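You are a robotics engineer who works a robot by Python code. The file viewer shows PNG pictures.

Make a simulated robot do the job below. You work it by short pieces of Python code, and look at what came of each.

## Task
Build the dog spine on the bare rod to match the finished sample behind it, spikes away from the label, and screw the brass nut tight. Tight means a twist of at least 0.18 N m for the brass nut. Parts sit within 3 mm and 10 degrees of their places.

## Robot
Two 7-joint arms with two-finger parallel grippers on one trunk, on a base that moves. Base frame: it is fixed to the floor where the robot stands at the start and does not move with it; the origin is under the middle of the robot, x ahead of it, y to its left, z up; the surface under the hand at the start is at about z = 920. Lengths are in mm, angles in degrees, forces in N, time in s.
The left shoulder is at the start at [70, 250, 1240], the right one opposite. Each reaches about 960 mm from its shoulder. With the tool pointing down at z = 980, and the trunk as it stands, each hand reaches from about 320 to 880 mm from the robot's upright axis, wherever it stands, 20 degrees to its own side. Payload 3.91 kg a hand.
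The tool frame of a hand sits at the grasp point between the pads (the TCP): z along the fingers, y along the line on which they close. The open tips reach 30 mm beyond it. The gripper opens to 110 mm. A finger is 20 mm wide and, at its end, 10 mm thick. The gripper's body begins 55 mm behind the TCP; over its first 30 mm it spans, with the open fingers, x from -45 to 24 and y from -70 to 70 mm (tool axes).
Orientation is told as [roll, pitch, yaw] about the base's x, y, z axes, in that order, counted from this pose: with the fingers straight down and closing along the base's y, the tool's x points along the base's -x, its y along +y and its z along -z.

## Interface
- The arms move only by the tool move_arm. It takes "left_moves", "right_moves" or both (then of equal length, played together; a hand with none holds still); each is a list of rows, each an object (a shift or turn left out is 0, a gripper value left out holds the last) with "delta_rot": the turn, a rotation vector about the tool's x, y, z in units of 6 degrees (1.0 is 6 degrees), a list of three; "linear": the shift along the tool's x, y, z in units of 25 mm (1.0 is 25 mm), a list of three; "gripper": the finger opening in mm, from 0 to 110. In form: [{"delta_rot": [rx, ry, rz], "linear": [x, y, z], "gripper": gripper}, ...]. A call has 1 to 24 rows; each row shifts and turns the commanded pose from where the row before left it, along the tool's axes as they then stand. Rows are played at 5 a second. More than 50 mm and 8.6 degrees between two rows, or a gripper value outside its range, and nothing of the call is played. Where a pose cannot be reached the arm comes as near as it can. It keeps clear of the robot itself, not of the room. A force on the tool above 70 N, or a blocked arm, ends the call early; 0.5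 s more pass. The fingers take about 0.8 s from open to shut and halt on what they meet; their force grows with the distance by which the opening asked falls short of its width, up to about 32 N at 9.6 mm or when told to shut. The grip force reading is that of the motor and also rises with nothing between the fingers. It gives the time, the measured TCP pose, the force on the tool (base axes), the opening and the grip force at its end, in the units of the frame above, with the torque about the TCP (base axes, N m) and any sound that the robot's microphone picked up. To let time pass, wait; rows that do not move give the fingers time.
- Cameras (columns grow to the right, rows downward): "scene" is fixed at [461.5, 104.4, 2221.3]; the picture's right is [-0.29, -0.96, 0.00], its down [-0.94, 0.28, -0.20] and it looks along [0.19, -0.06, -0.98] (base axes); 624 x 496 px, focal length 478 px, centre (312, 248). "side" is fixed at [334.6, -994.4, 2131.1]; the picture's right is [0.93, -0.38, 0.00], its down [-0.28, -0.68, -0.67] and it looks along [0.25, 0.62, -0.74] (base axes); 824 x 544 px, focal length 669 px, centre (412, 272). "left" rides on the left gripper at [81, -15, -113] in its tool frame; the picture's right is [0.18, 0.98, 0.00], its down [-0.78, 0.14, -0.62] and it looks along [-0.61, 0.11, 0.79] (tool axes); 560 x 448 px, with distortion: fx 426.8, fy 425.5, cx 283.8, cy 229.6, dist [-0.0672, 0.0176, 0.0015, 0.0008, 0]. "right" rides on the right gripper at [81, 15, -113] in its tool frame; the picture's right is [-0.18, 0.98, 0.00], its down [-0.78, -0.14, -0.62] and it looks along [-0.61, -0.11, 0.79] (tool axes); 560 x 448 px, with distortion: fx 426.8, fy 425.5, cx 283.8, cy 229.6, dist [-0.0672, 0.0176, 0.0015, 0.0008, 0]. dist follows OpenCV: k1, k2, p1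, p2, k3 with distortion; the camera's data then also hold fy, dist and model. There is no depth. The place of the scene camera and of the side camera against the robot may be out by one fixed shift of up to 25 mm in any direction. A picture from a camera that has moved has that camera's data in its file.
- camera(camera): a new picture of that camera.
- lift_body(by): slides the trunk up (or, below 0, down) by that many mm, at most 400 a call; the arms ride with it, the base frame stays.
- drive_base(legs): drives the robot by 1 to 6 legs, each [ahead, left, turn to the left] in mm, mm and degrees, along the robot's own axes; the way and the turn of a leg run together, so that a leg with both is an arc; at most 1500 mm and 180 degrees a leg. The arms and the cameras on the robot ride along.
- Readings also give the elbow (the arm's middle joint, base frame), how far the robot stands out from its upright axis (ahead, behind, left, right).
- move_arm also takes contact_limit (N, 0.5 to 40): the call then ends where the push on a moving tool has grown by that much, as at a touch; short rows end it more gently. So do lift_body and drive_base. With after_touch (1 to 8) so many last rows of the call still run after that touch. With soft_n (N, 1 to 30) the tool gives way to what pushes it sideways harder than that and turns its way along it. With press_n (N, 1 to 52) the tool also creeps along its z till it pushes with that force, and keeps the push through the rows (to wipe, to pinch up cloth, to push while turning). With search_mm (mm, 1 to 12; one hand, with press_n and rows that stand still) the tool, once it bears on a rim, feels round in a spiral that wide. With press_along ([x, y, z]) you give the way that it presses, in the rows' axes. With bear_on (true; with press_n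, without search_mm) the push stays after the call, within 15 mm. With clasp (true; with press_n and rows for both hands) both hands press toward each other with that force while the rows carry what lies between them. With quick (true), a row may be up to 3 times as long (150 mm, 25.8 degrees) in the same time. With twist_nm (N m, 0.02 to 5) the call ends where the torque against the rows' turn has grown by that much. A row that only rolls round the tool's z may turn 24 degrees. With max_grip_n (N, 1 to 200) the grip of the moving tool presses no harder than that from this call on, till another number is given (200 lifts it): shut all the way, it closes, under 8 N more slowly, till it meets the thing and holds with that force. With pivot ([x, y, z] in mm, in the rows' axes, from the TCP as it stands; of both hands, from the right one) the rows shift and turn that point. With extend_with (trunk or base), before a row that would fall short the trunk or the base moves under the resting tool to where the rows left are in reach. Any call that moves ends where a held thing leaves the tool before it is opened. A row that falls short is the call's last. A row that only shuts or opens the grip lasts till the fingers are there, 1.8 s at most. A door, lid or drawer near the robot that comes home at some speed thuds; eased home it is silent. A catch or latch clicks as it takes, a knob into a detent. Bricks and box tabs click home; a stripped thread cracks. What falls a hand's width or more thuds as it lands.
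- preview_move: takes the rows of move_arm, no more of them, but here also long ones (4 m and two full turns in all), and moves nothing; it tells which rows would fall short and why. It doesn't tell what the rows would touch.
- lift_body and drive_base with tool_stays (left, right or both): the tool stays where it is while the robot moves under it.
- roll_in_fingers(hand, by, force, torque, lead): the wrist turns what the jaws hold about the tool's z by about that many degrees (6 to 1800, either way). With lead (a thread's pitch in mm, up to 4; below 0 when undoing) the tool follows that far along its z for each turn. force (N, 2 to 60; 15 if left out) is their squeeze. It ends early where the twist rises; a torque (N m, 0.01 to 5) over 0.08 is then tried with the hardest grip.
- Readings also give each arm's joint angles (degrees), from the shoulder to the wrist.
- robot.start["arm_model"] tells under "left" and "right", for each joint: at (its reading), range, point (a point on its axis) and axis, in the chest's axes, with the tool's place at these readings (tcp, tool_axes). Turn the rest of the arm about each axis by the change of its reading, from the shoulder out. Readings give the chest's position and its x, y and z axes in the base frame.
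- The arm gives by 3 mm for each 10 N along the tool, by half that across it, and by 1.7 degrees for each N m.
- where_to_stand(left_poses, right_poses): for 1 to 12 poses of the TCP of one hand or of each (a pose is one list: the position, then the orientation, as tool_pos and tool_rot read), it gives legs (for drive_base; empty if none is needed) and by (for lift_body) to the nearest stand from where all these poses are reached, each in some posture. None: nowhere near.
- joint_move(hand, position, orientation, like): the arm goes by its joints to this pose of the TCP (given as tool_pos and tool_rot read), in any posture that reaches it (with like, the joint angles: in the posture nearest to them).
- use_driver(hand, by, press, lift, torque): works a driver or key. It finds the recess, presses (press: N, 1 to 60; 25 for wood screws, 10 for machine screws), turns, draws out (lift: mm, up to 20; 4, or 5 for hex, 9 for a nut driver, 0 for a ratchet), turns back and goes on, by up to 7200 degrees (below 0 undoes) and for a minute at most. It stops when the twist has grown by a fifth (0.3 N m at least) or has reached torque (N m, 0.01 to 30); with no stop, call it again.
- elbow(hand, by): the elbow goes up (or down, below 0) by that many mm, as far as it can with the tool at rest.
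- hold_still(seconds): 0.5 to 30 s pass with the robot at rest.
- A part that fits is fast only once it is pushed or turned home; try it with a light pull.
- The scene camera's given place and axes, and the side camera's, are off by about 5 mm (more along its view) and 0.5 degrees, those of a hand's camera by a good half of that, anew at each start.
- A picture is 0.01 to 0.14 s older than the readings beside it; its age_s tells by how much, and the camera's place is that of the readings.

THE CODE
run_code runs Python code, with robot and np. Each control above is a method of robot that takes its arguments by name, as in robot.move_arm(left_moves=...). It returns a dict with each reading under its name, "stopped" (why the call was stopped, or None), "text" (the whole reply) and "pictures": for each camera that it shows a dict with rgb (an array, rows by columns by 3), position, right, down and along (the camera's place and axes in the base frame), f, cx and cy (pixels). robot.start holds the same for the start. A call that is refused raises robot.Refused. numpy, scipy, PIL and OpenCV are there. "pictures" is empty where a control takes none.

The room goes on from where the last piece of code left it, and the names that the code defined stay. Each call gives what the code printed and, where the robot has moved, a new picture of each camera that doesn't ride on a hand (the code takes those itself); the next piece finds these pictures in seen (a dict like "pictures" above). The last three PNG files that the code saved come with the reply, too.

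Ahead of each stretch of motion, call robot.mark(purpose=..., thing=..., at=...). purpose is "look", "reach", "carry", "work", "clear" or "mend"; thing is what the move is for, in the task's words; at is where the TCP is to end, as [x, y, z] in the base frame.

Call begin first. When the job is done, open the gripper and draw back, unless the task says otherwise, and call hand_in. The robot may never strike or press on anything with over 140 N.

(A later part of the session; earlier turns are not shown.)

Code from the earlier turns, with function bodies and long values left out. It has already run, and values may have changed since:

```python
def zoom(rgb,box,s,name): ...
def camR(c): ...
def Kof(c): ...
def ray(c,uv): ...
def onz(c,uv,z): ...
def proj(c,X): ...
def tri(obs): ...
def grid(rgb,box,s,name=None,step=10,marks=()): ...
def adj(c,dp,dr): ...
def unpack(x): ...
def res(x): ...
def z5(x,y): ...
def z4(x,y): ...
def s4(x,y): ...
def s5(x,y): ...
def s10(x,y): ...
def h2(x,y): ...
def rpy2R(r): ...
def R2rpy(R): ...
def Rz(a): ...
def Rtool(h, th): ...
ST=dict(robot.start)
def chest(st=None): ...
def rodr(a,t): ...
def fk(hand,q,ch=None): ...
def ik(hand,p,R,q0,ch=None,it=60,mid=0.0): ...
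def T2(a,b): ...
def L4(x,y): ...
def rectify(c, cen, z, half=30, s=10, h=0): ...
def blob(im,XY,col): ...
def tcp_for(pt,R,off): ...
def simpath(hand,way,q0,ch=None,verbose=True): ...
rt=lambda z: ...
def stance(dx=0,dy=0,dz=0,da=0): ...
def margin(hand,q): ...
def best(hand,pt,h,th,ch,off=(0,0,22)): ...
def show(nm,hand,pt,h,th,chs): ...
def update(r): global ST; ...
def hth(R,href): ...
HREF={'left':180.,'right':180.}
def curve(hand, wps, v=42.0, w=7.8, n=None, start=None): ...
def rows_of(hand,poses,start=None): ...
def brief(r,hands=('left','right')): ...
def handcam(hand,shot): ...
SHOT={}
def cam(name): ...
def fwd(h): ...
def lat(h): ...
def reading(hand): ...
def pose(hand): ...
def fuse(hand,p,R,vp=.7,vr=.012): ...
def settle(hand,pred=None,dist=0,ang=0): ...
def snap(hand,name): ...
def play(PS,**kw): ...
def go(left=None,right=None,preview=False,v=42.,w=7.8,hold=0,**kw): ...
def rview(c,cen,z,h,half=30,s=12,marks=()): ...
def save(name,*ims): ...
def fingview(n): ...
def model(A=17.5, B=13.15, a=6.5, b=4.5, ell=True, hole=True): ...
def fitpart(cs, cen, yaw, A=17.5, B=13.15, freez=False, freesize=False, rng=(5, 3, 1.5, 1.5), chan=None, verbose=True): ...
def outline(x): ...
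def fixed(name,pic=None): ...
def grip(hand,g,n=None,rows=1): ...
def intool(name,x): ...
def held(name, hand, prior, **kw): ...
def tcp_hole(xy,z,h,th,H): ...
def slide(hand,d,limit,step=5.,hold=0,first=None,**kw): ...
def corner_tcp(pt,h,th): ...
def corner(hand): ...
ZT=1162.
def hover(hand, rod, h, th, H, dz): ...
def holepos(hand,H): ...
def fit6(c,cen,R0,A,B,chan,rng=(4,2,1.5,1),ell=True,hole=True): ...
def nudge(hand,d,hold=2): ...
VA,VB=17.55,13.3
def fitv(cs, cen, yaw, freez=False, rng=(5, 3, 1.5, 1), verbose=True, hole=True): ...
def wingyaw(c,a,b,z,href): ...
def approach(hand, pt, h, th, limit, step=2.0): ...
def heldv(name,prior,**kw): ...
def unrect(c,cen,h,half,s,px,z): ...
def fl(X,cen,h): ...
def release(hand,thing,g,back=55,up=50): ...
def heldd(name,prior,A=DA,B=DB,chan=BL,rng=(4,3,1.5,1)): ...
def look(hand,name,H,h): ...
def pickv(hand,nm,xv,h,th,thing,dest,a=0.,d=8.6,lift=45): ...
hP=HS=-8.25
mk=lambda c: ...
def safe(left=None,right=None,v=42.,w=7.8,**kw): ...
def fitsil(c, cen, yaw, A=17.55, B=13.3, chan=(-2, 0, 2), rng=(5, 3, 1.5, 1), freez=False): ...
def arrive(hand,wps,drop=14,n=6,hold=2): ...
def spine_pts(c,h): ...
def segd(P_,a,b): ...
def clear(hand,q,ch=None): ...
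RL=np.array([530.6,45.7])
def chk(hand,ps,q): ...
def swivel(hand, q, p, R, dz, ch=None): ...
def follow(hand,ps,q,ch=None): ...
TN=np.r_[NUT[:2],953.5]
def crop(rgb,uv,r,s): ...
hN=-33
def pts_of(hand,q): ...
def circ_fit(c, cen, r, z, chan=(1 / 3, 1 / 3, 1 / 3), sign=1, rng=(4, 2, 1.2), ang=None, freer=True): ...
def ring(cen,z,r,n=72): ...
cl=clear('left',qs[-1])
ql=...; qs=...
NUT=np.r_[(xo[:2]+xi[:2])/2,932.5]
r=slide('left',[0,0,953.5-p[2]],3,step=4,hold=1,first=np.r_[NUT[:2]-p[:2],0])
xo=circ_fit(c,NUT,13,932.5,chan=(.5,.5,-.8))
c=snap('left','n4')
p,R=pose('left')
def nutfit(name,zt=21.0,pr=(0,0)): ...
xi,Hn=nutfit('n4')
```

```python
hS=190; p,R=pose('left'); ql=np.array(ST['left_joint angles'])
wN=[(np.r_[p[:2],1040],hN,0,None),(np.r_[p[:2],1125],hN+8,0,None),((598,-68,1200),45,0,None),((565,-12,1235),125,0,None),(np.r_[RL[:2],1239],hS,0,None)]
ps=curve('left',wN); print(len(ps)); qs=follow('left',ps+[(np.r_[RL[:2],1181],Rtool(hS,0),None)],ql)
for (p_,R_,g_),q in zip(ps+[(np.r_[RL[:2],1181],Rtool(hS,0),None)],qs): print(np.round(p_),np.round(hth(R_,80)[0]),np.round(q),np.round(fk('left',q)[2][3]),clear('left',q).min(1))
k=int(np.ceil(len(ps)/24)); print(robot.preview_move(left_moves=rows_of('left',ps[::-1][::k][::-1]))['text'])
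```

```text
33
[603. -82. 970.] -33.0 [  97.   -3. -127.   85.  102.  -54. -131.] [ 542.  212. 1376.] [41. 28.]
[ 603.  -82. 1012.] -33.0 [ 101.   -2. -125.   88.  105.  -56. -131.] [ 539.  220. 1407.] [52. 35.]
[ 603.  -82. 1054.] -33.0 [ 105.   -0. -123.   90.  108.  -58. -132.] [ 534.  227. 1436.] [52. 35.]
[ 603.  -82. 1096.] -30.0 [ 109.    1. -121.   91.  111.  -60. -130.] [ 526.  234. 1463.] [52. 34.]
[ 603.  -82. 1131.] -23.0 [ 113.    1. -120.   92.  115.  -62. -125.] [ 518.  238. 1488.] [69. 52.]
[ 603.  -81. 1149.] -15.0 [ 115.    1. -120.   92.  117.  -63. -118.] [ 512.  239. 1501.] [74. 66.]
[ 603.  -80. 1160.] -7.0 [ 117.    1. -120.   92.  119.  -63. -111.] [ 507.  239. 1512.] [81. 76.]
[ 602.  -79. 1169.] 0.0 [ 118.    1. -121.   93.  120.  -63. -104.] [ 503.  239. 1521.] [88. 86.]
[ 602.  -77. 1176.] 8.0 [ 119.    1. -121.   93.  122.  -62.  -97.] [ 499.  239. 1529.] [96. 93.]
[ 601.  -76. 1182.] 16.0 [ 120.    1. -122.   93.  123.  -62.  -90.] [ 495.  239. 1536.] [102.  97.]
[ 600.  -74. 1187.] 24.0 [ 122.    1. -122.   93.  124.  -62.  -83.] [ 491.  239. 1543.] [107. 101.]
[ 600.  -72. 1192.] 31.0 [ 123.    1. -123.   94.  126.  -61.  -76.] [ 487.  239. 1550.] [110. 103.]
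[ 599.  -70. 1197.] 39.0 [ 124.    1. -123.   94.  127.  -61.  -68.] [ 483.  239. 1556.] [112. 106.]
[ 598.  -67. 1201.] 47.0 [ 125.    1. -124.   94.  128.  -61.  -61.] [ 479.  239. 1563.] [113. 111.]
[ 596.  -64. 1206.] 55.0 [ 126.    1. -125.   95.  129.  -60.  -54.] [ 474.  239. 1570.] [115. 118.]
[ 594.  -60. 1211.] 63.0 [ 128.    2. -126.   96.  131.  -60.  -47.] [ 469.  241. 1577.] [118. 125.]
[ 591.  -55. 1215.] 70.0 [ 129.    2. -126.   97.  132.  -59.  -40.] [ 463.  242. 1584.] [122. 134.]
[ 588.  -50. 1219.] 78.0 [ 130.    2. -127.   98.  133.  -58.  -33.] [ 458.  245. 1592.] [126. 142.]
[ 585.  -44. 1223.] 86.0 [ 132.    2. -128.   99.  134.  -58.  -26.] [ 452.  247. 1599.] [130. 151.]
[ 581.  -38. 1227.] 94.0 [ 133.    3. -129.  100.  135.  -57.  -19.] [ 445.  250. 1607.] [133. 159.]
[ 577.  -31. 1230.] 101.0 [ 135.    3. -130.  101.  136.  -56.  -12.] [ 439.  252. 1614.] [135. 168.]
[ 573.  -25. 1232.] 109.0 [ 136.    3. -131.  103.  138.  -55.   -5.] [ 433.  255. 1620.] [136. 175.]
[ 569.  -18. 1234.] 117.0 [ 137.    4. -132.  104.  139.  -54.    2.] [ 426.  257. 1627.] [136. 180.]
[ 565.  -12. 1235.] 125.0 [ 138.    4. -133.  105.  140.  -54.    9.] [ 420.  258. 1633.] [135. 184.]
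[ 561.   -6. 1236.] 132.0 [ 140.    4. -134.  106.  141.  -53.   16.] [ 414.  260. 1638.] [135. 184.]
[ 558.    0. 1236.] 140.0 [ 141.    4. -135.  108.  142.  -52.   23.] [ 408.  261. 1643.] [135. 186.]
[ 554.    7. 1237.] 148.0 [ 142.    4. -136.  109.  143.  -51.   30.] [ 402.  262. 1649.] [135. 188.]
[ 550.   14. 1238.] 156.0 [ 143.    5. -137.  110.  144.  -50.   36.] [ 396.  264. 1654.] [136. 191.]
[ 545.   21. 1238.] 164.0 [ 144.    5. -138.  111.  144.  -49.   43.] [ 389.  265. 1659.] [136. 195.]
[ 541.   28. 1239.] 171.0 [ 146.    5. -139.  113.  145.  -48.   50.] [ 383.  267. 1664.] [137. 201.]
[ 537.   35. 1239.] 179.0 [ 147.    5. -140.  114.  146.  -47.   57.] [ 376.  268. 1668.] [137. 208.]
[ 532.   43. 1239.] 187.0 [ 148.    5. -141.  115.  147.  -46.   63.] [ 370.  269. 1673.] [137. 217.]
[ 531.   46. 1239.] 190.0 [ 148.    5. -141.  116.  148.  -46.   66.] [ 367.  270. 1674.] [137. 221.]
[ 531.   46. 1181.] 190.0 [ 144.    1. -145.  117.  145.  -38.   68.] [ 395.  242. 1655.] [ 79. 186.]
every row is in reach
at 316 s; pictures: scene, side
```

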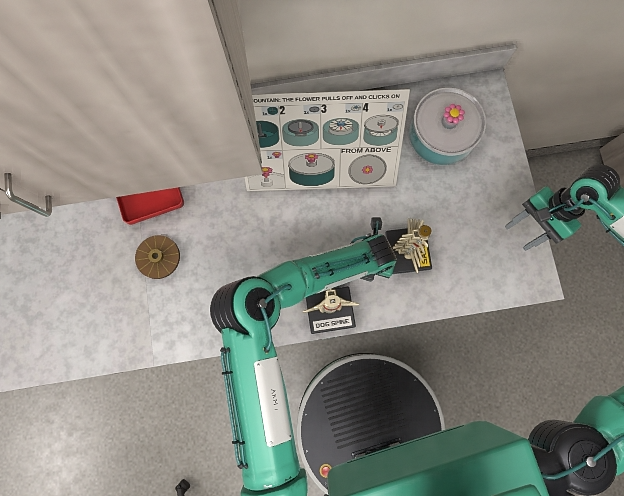

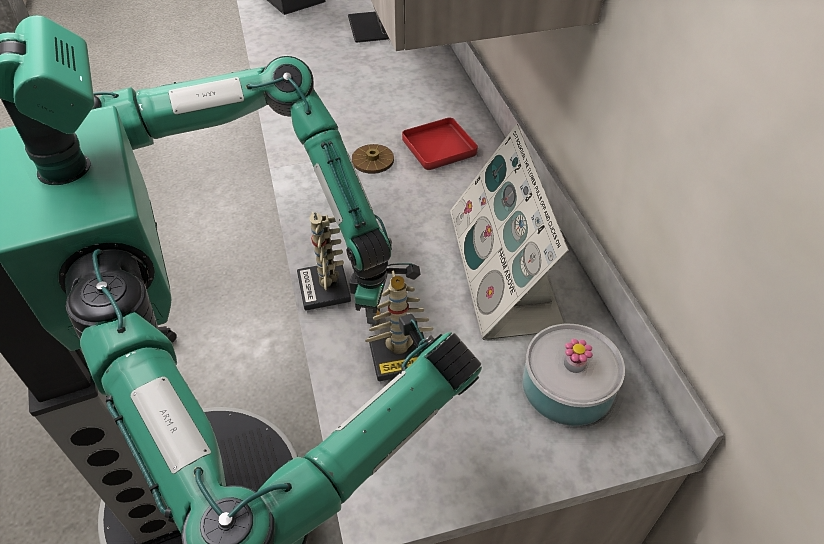

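```python
robot.mark(purpose='carry',thing='brass nut',at=[float(RL[0]),float(RL[1]),1192.])
r=arrive('left',wN)
c=snap('left','n5'); xi,Hn5=nutfit('n5'); p,R=pose('left')
save('a.png',rview(c,np.r_[p[:2],ZT],ZT,hS,20,18,[p]),rview(c,np.r_[p[:2],1148],1148,hS,40,9,[p])); save('b.png',c['rgb'])
```

```text
left reading-plan [ 0.5  1.4 -0.1] [ 0.38  0.17 -0.2 ]
left [ 530.83   46.35 1224.95] h,th [189.87   0.07] roll 0.26 F [0.0, 0.3, -0.5] T [0.0, -0.02, 0.03] gap 24.4 25.1 q [ 135.   17. -127.  117.  125.  -58.   85.] elb [ 426.  351. 1606.]
   left joints allow a turn about the tool's z of: [270.0, -110.0]
circle [530.65  46.73   3.58] resid 0.20
circle [529.8   46.58  13.  ] resid 0.14
nut in tool [ 0.01  0.2  21.  ]
at 325 s; pictures: scene, side, a.png, b.png
```

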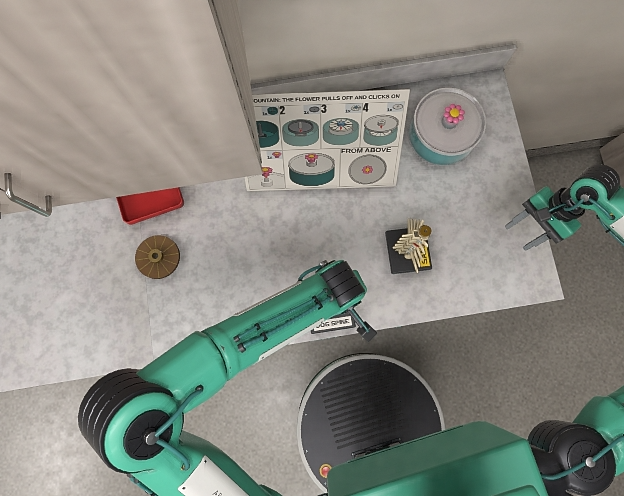

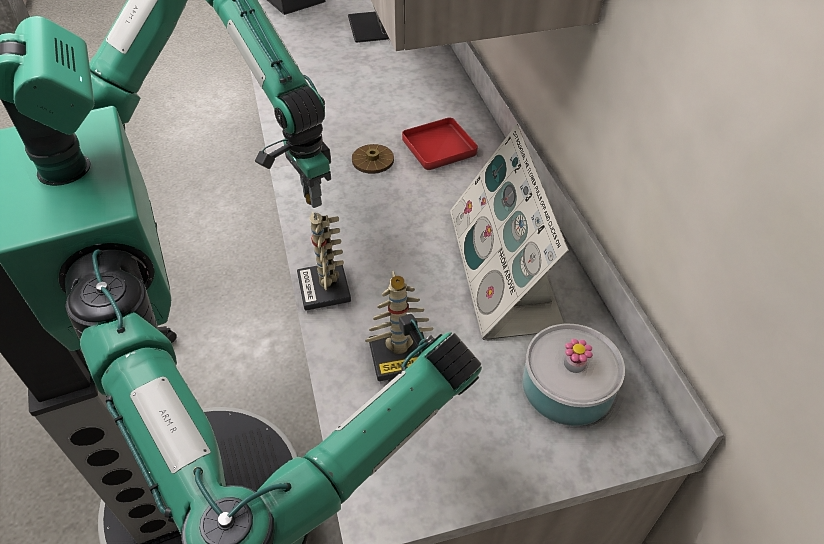

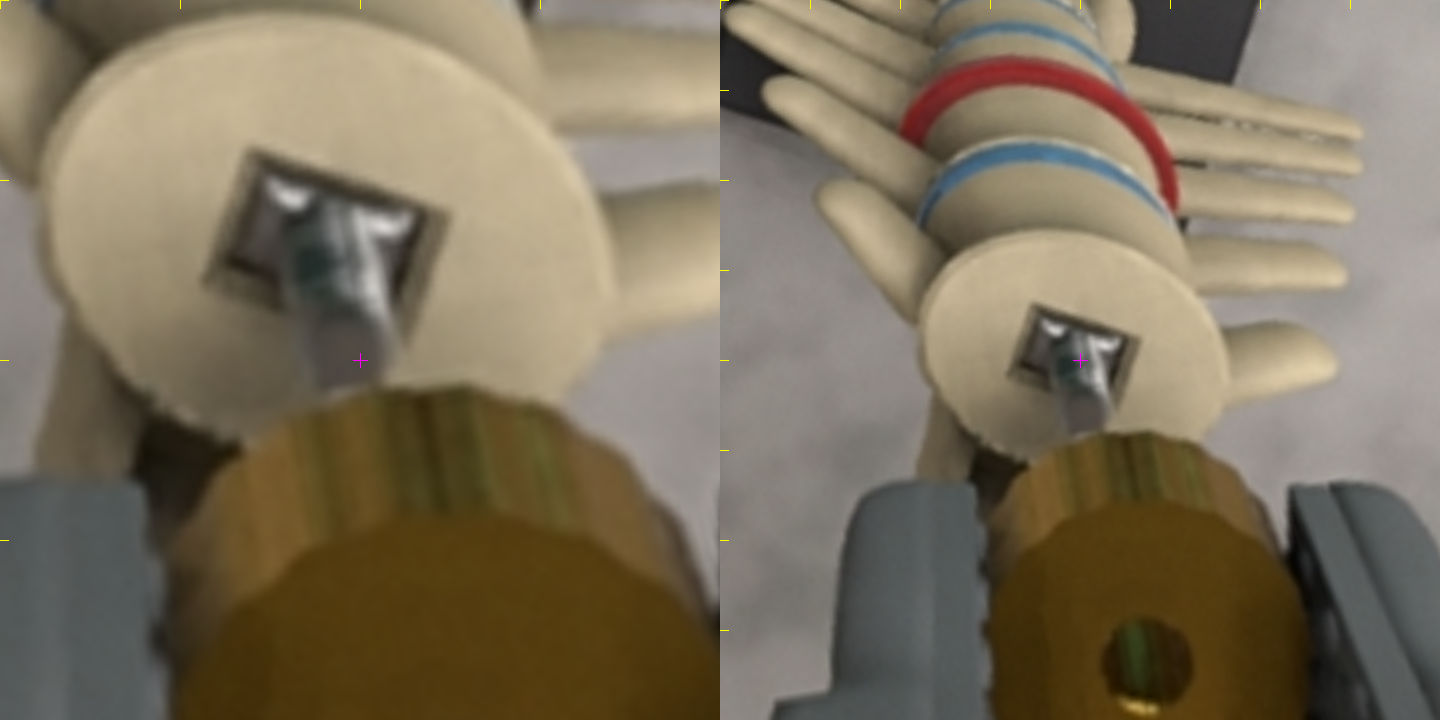

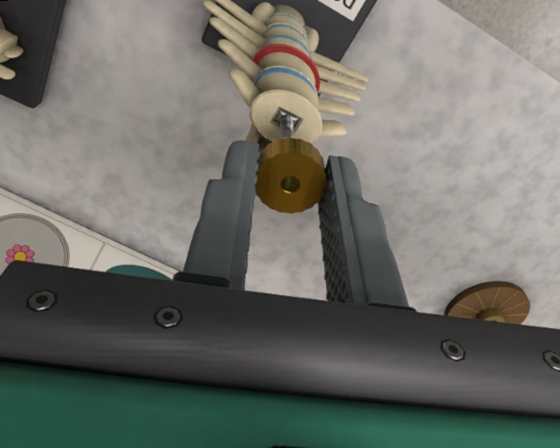

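```python
p,R=pose('left')
tipw=np.r_[p[:2],ZT]+.2*fwd(hS)+.78*lat(hS); nb=p+R@np.array([0,.1,33.]); cor=np.r_[(tipw-nb)[:2],0]; print(tipw,nb,cor)
r=slide('left',[0,0,1199-p[2]],3,step=4.5,hold=1,first=cor)
c=snap('left','n6'); p,R=pose('left'); print(p)
save('a.png',rview(cam('n5'),np.r_[SHOT['n5']['p'][:2],1148],1148,hS,30,12,[SHOT['n5']['p']]),rview(c,np.r_[p[:2],1148],1148,hS,30,12,[p]))
```

```text
[ 530.67   45.64 1162.  ] [ 530.65   46.68 1192.15] [ 0.02 -1.04  0.  ]
   left reading-plan [ 0.65  2.   -1.7 ] [ 0.13  0.06 -0.07]
left [ 530.92   45.91 1198.56] h,th [189.84   0.08] roll 0.32 F [1.0, 0.9, -0.6] T [0.02, 0.0, -0.01] gap 24.4 25.8 q [ 133.   16. -128.  117.  122.  -55.   86.] elb [ 440.  344. 1595.]
   left joints allow a turn about the tool's z of: [270.0, -110.0]
[ 531.24   45.91 1198.67]
at 326 s; pictures: scene, side, a.png
```

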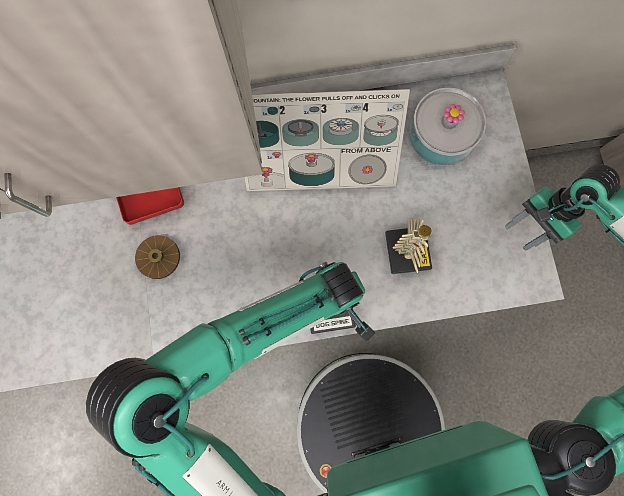

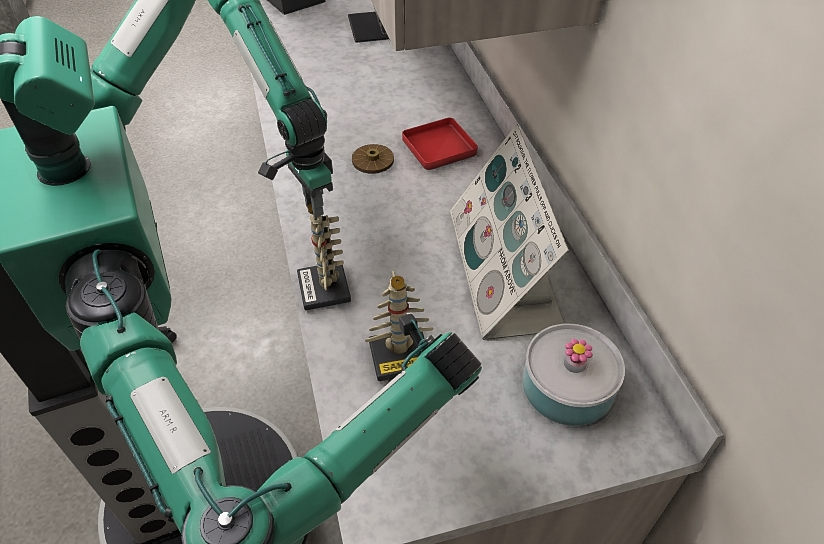

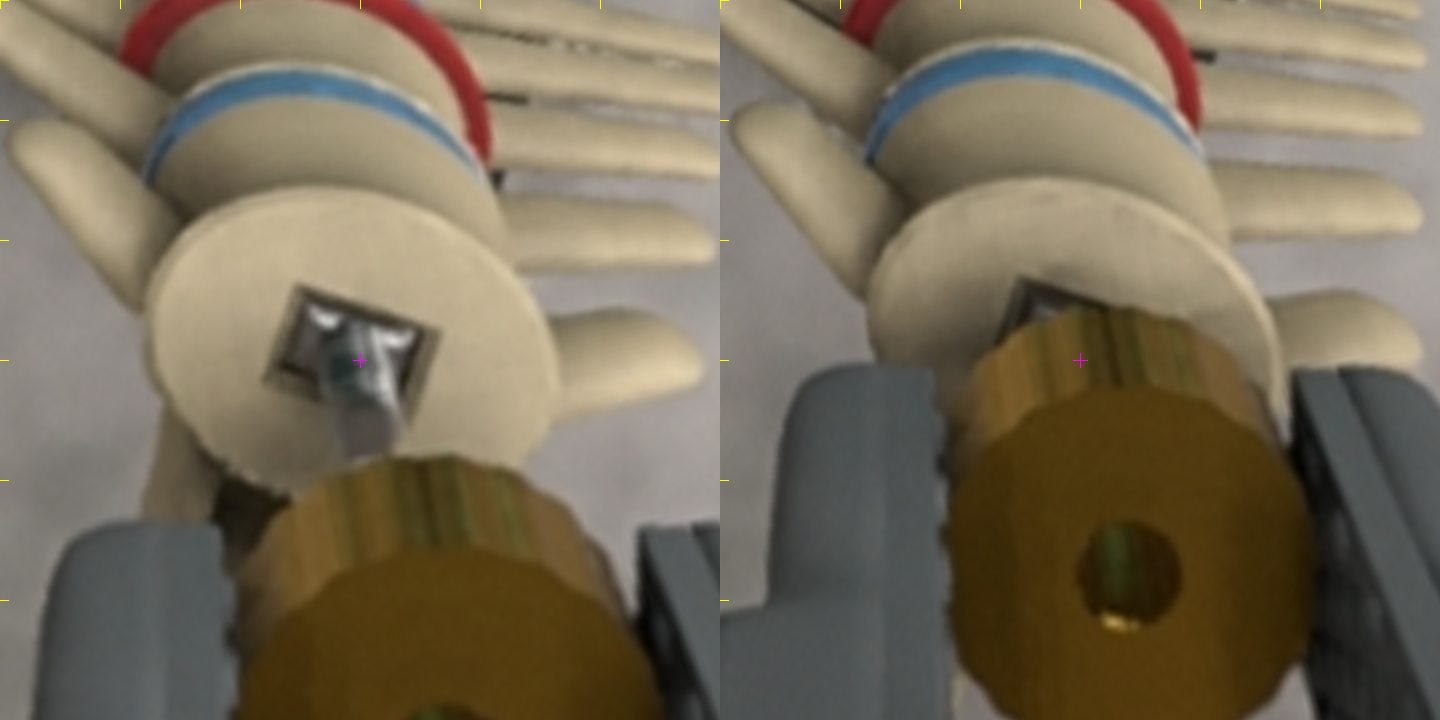

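```python
r=slide('left',[0,0,1183-p[2]],3,step=1.3,first=.65*fwd(hS)+.65*lat(hS))
c=snap('left','n7'); p,R=pose('left'); print(p,'nut bottom',p[2]-33); print(r['text'])
save('a.png',rview(cam('n6'),np.r_[SHOT['n6']['p'][:2],1148],1148,hS,30,12,[SHOT['n6']['p']]),rview(c,np.r_[p[:2],1148],1148,hS,30,12,[p]))
```

```text
STOPPED: stopped in row 6 (left hand): the force on the tool changed by as much as was asked; the commanded pose now lies on the row's line, as far along as the tool got
left [ 530.71   45.16 1194.9 ] h,th [189.84   0.08] roll 0.32 F [0.6, 2.0, 0.3] T [0.05, -0.03, 0.01] gap 24.4 26.0 q [ 132.   15. -129.  117.  122.  -54.   87.] elb [ 443.  341. 1593.]
   left joints allow a turn about the tool's z of: [270.0, -110.0] | stopped in row 6 (left hand): the force on the tool changed by as much as was asked; the commanded pose now lies on the row's line, as far along as the tool got
[ 531.14   45.11 1194.85] nut bottom 1161.8537408248042
t: 328.0
left_tool_pos: [530.9, 45.7, 1194.9]
left_tool_rot: [0.4, 0.1, 9.8]
left_ft_force: [0.6, 2.0, 0.3]
left_wrist_torque: [0.05, -0.03, 0.01]
left_finger_gap: 24.4
left_grip_force: 26.0
left_joint angles: [132.3, 15.2, -128.6, 117.2, 121.8, -54.5, 86.9]
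left_elbow: [443.1, 340.8, 1593.1]
right_tool_pos: [557.5, -425.5, 1140.1]
right_tool_rot: [0.1, 25.3, -70.1]
right_ft_force: [-1.1, 0.0, 0.5]
right_wrist_torque: [0.01, -0.01, 0.01]
right_finger_gap: 52.0
right_grip_force: 0.1
right_joint angles: [85.8, 79.6, -89.0, 104.6, -66.4, 85.1, -86.6]
right_elbow: [236.2, -641.0, 1334.5]
left joints allow a turn about the tool's z of: [270.0, -110.0]
trunk travel left (down, up): [-775.0, 165.0]
robot x, y, heading: [74.8, -4.9, 0.2]
stands out: [565.0, 290.0, 415.0, 711.0]
chest position: [80.8, -2.4, 1340.3]
chest axes: [[1.0, 0.0009, -0.0034], [-0.0009, 1.0, 0.0013], [0.0034, -0.0013, 1.0]]
stopped in row 6 (left hand): the force on the tool changed by as much as was asked; the commanded pose now lies on the row's line, as far along as the tool got
at 328 s; pictures: scene, side, a.png
```

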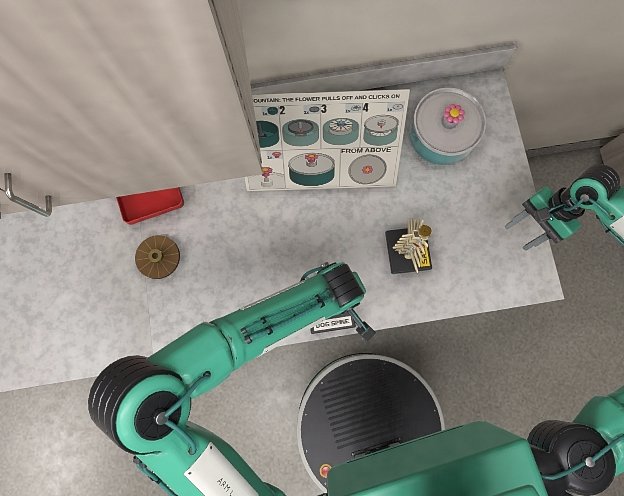

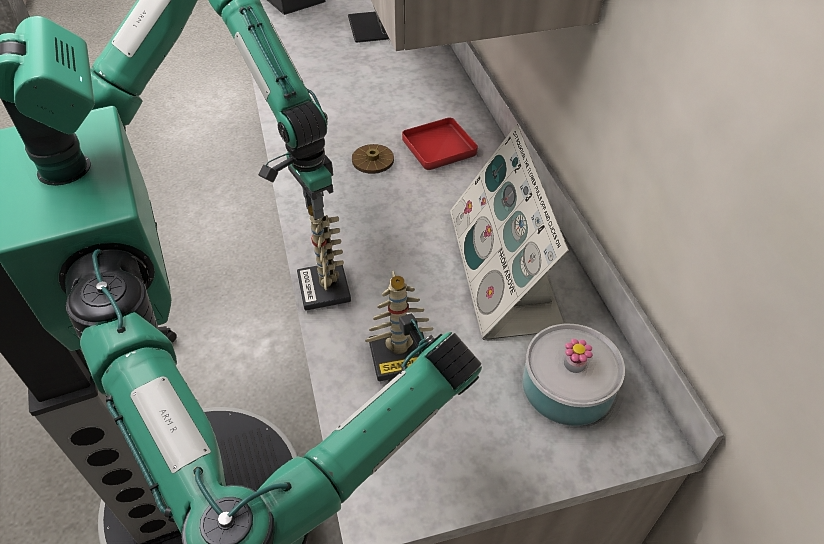

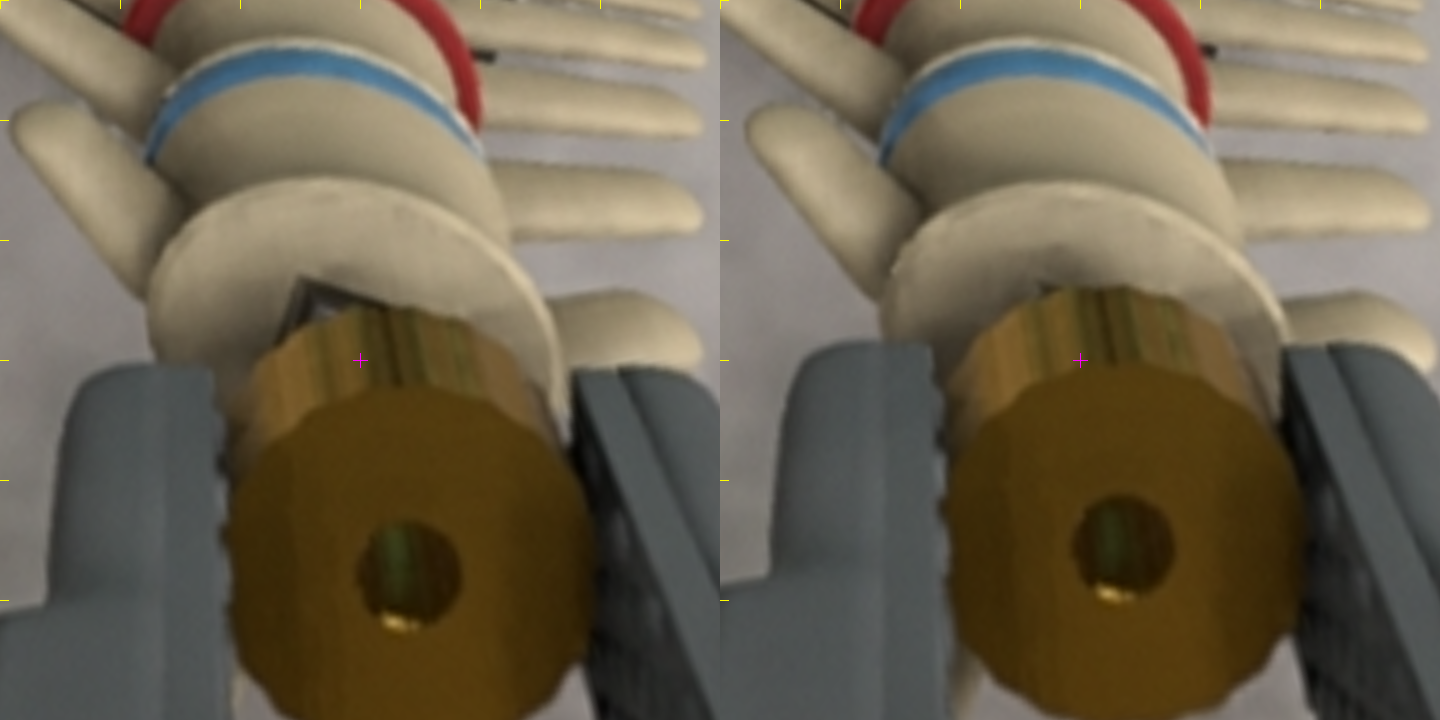

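```python
robot.mark(purpose='work',thing='brass nut',at=[float(RL[0]),float(RL[1]),1181.])
r=slide('left',[0,0,-9],5,step=1.,first=[-.1,.4,0])
c=snap('left','n8'); p,R=pose('left'); print(p,'nut bottom',p[2]-33); xi,Hn8=nutfit('n8')
save('a.png',rview(cam('n7'),np.r_[SHOT['n7']['p'][:2],1148],1148,hS,30,12,[SHOT['n7']['p']]),rview(c,np.r_[p[:2],1148],1148,hS,30,12,[p]))
```

```text
STOPPED: stopped in row 4 (left hand): the force on the tool changed by as much as was asked; the commanded pose now lies on the row's line, as far along as the tool got
left [ 531.04   45.51 1194.7 ] h,th [189.84   0.08] roll 0.32 F [1.4, 2.1, 0.2] T [0.06, -0.05, -0.03] gap 24.4 25.2 q [ 132.   15. -128.  117.  122.  -54.   87.] elb [ 443.  341. 1592.]
   left joints allow a turn about the tool's z of: [270.0, -110.0] | stopped in row 4 (left hand): the force on the tool changed by as much as was asked; the commanded pose now lies on the row's line, as far along as the tool got
[ 531.34   45.4  1194.65] nut bottom 1161.6537408248041
circle [531.3   45.69   3.59] resid 0.12
circle [530.45  45.39  13.  ] resid 0.22
nut in tool [-0.04  0.17 21.  ]
at 329 s; pictures: scene, side, a.png
```

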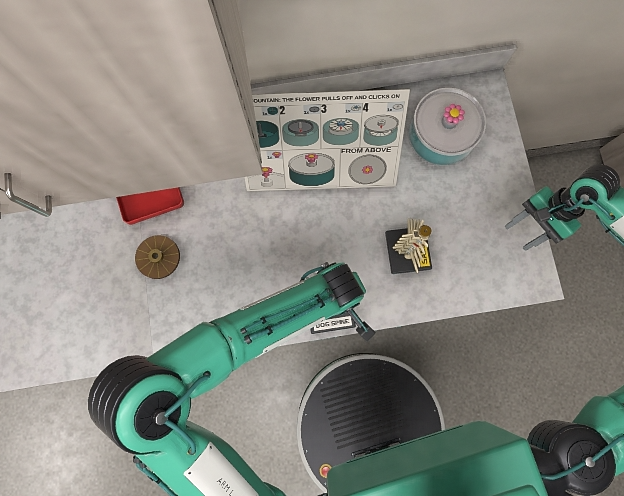

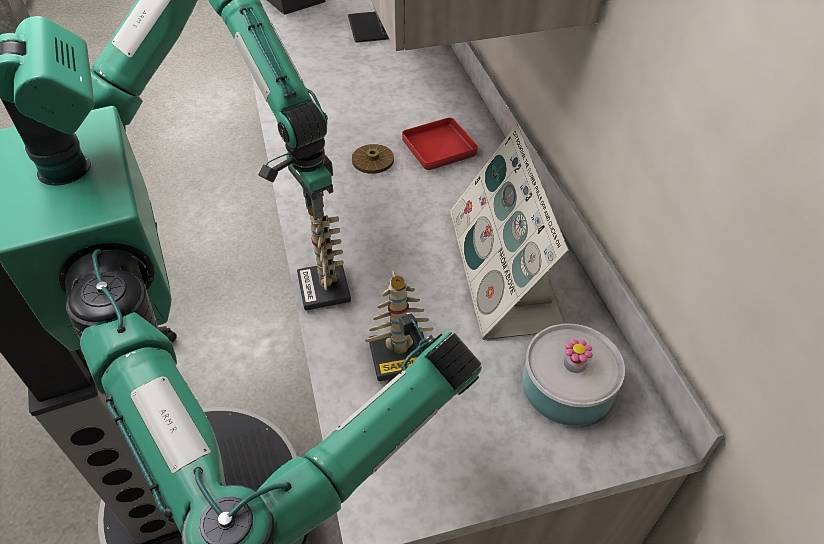

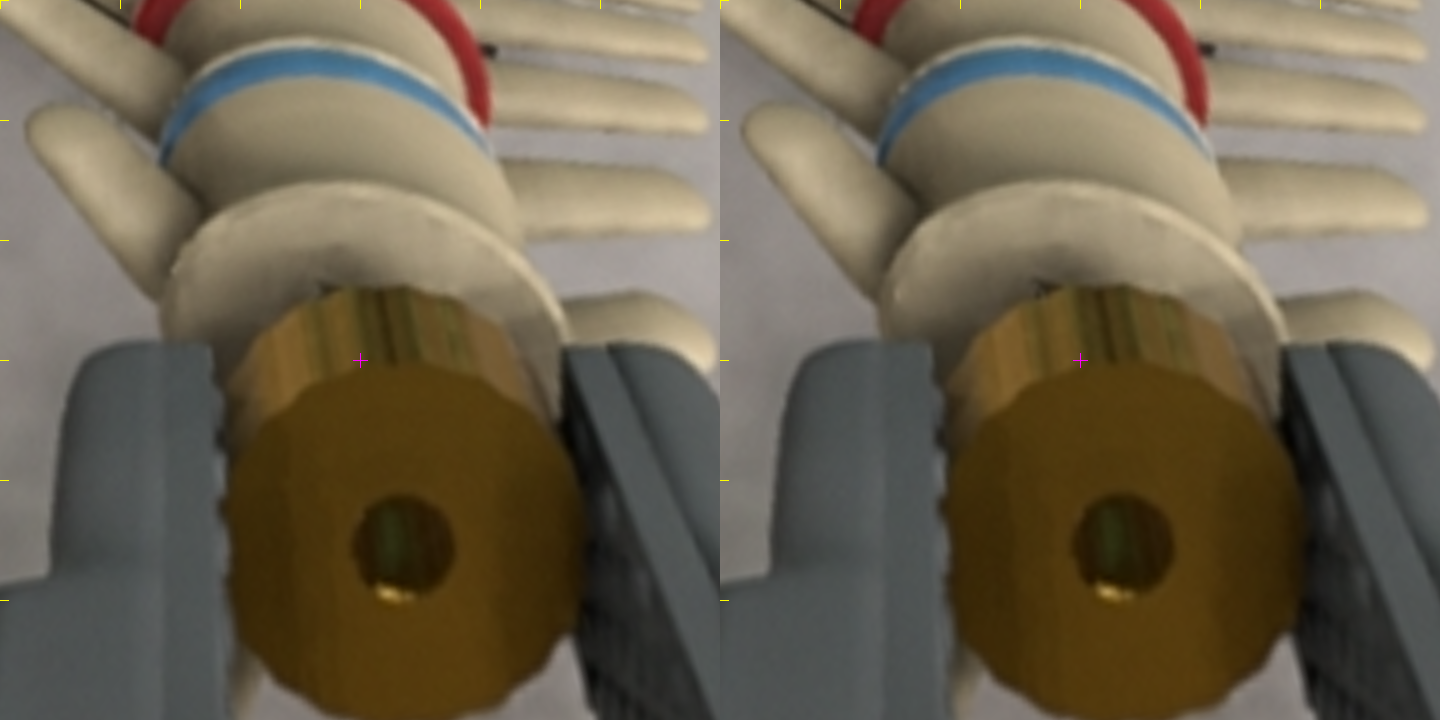

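```python
p0,R0_=pose('left'); sh=R0_.T@np.array([.15,.3,0])/25
rows=[{'linear':sh.tolist(),'delta_rot':[0,0,1.]}]+[{'delta_rot':[0,0,2.]}]*14+[{'delta_rot':[0,0,1.]}]+[{}]*2
r=update(robot.move_arm(left_moves=rows,press_n=4,twist_nm=.1)); print(r['text'])
settle('left',None,2,180); HREF['left']=10
c=snap('left','n9'); p,R=pose('left'); h=hth(R,10); print(p,h,'nut bottom',p[2]-33); xi,Hn9=nutfit('n9')
save('a.png',rview(c,np.r_[p[:2],1148],1148,h[0],30,12,[p])); save('b.png',c['rgb'])
```

```text
t: 333.1
left_tool_pos: [529.4, 44.5, 1184.8]
left_tool_rot: [-0.1, -0.2, -170.3]
left_ft_force: [-3.4, 0.8, 4.9]
left_mean force: [-4.01, 0.12, 3.15]
left_wrist_torque: [0.01, 0.14, 0.01]
left_finger_gap: 24.4
left_grip_force: 25.1
left_joint angles: [108.3, 26.0, -103.8, 117.6, 102.3, -77.7, -82.1]
left_elbow: [495.1, 404.3, 1450.4]
right_tool_pos: [555.6, -426.4, 1140.8]
right_tool_rot: [0.1, 25.3, -70.1]
right_ft_force: [-0.6, -0.5, 0.4]
right_mean force: [0.25, 0.35, 0.59]
right_wrist_torque: [0.01, -0.02, 0.01]
right_finger_gap: 52.0
right_grip_force: 0.0
right_joint angles: [85.7, 79.6, -89.0, 104.5, -66.4, 85.1, -86.6]
right_elbow: [237.8, -640.8, 1333.8]
left joints allow a turn about the tool's z of: [90.0, -290.0]
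trunk travel left (down, up): [-775.0, 165.0]
robot x, y, heading: [74.8, -4.8, 0.2]
stands out: [564.0, 290.0, 478.0, 711.0]
chest position: [78.8, -1.1, 1339.9]
chest axes: [[1.0, 0.001, -0.0023], [-0.001, 1.0, 0.0014], [0.0023, -0.0014, 1.0]]
[ 529.13   44.4  1185.63] (np.float64(9.699650934504035), np.float64(-0.20000060922741622)) nut bottom 1152.6287117705306
circle [529.12  44.47   3.52] resid 0.12
circle [529.21  44.48  13.  ] resid 0.21
nut in tool [ 0.07 -0.04 21.  ]
at 333 s; pictures: scene, side, a.png, b.png
```

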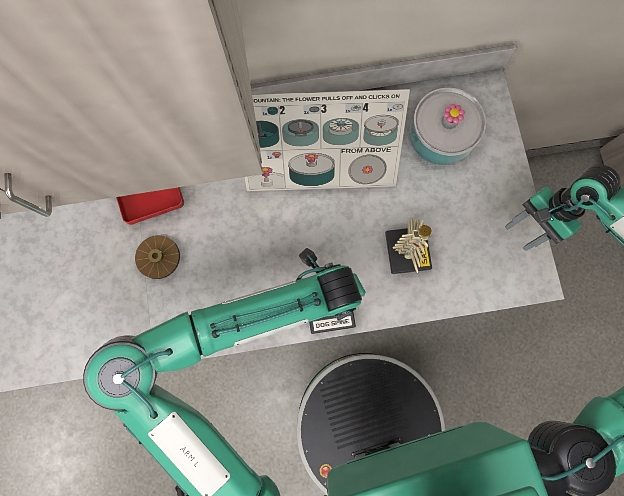

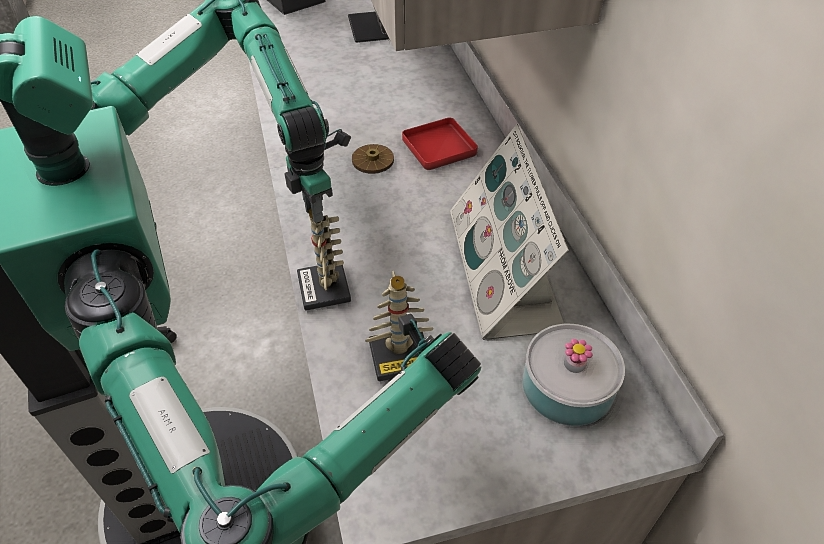

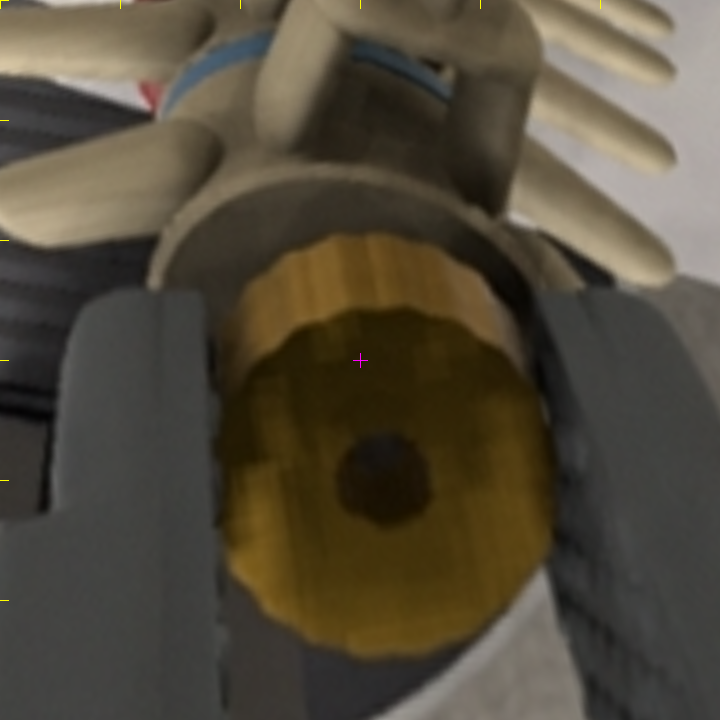

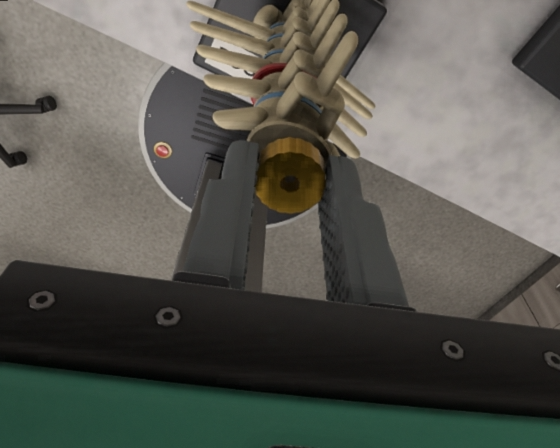

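```python
p0,R0_=pose('left')
r=update(robot.move_arm(left_moves=[{'linear':(R0_.T@np.array([-.45,0,0])/25).tolist()},{},{}])); print(r['left_tool_pos'],r.get('left_mean force'))
r=update(robot.roll_in_fingers(hand='left',by=720,force=15,torque=.25,lead=1.0)); print(r['text'])
settle('left',None,2,180)
c=snap('left','n10'); p,R=pose('left'); h=hth(R,10); print(p,h)
save('a.png',rview(c,np.r_[p[:2],1148],1148,h[0],30,12,[p])); save('b.png',c['rgb'])
```

```text
[529.4, 44.5, 1184.8] [-3.85, 2.14, 3.25]
t: 379.1
left_tool_pos: [531.4, 45.1, 1182.4]
left_tool_rot: [0.0, 0.1, -170.4]
left_ft_force: [0.7, -0.1, 0.1]
left_mean force: [-0.55, -0.03, -0.24]
left_wrist_torque: [0.0, -0.01, 0.01]
left_finger_gap: 38.5
left_grip_force: 0.1
left_joint angles: [80.7, 25.7, -74.7, 117.7, 87.3, -103.8, -79.8]
left_elbow: [508.0, 406.6, 1284.9]
right_tool_pos: [557.8, -427.2, 1139.9]
right_tool_rot: [0.1, 25.3, -70.1]
right_ft_force: [0.0, 0.5, 0.5]
right_mean force: [-0.04, 0.02, 0.2]
right_wrist_torque: [-0.02, -0.01, 0.03]
right_finger_gap: 52.0
right_grip_force: 0.0
right_joint angles: [85.6, 79.6, -89.1, 104.6, -66.4, 84.9, -86.7]
right_elbow: [237.2, -640.7, 1334.8]
trunk travel left (down, up): [-775.0, 165.0]
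robot x, y, heading: [74.8, -4.9, 0.2]
stands out: [565.0, 290.0, 478.0, 711.0]
chest position: [80.0, -2.6, 1341.8]
chest axes: [[1.0, 0.0009, -0.0035], [-0.0009, 1.0, 0.0014], [0.0035, -0.0014, 1.0]]
fingers rolled: 720.0
strokes: 5
[ 530.92   44.77 1182.88] (np.float64(9.599999999999994), np.float64(0.1))
at 379 s; pictures: scene, side, a.png, b.png
```

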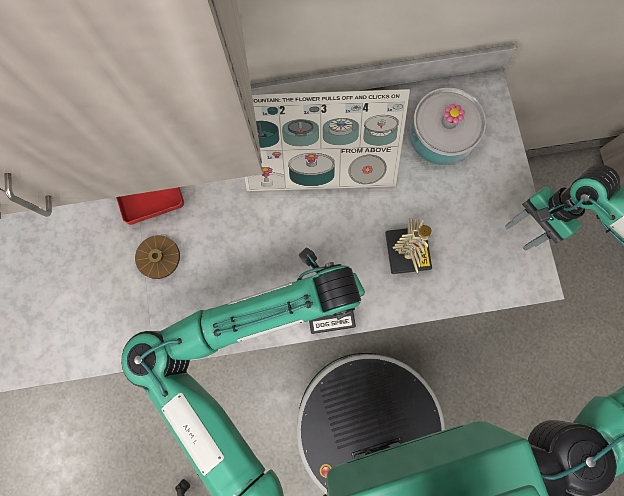

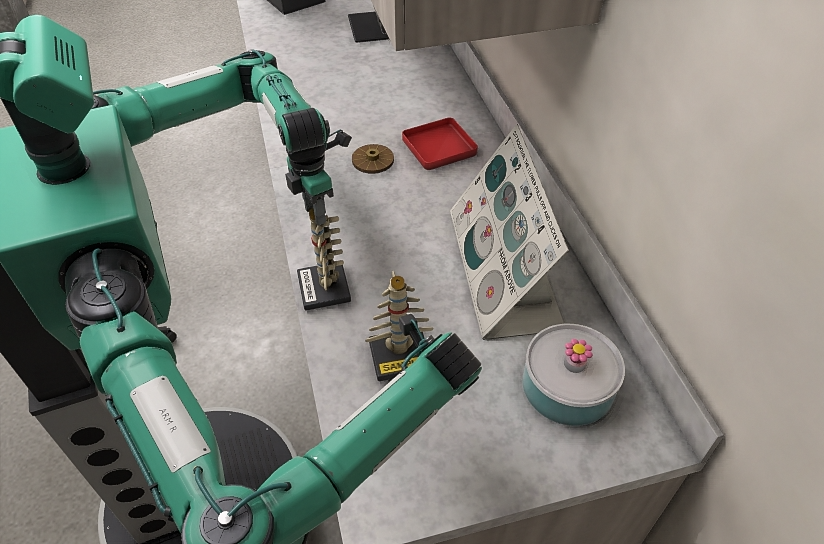

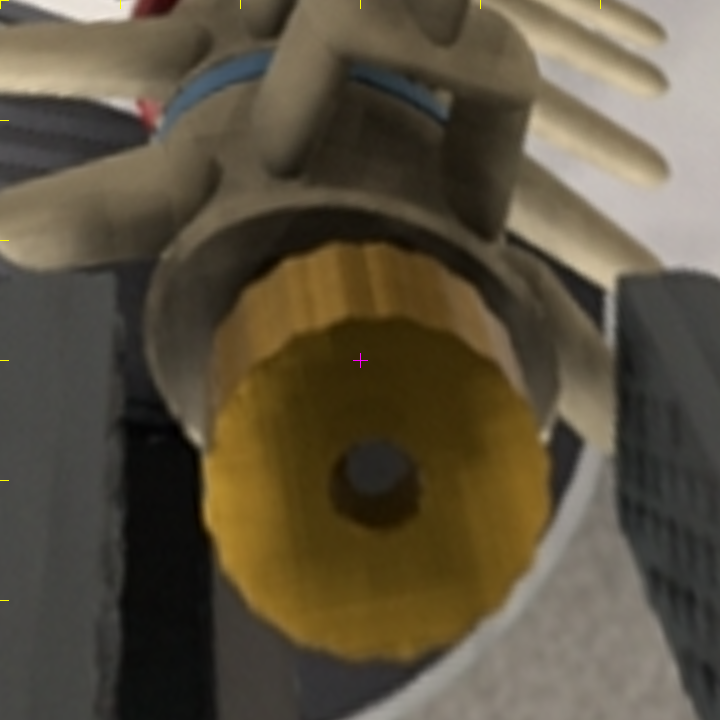

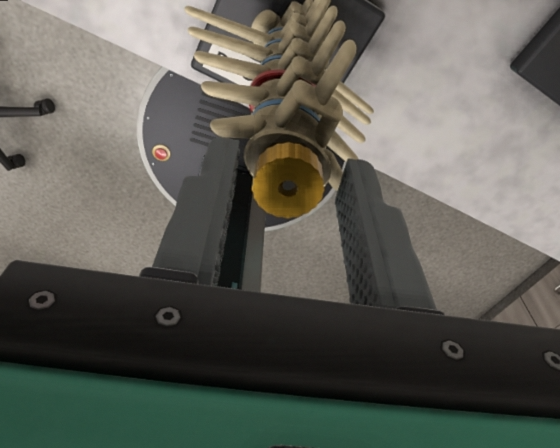

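```python
for nm in ('n4','n9','n10'):
    s=SHOT[nm]; c=cam(nm); h=hth(s['R'],10)[0]; zt=(s['p']+s['R']@[0,0,21.])[2]
    xi=circ_fit(c,onz(c,(289,184),zt),3.5,zt,sign=-1,rng=(5,3,1.5,1))
    xo=circ_fit(c,xi,13,zt,chan=(.5,.5,-1),ang=(np.r_[60:300:4] if nm=='n10' else np.r_[125:235:4])+h)
    print(nm,'hole in tool',s['R'].T@(np.r_[xi[:2],zt]-s['p']),'outer r',xo[2])
c=cam('n10'); p,R=pose('left'); h=hth(R,10)[0]
xv5=np.r_[p[:2]+.6*lat(h)[:2],1148,HS,VA,VB,5.45,3.45]
save('a.png',rview(c,np.r_[p[:2],1148],1148,h,22,16,[outline(xv5)[0]]),rview(c,np.r_[p[:2],1163],1163,h,22,16,[p,ring(p,0,13)]))
print(robot.preview_move(left_moves=[{'delta_rot':[0,0,-2.5]}]*10+[{'delta_rot':[0,0,2.5]}]*10)['text'])
```

```text
circle [603.08 -81.84   3.53] resid 0.10
circle [603.17 -81.94  12.93] resid 0.19
n4 hole in tool [-0.    0.04 21.  ] outer r 12.927972568226295
circle [529.12  44.47   3.52] resid 0.11
circle [528.94  44.34  12.76] resid 0.15
n9 hole in tool [ 0.08 -0.04 21.  ] outer r 12.764312040772449
circle [528.94  44.85   3.46] resid 0.12
circle [528.91  44.76  13.03] resid 0.19
n10 hole in tool [-1.97 -0.41 21.  ] outer r 13.026115164697782
every row is in reach
at 379 s; pictures: scene, side, a.png
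```

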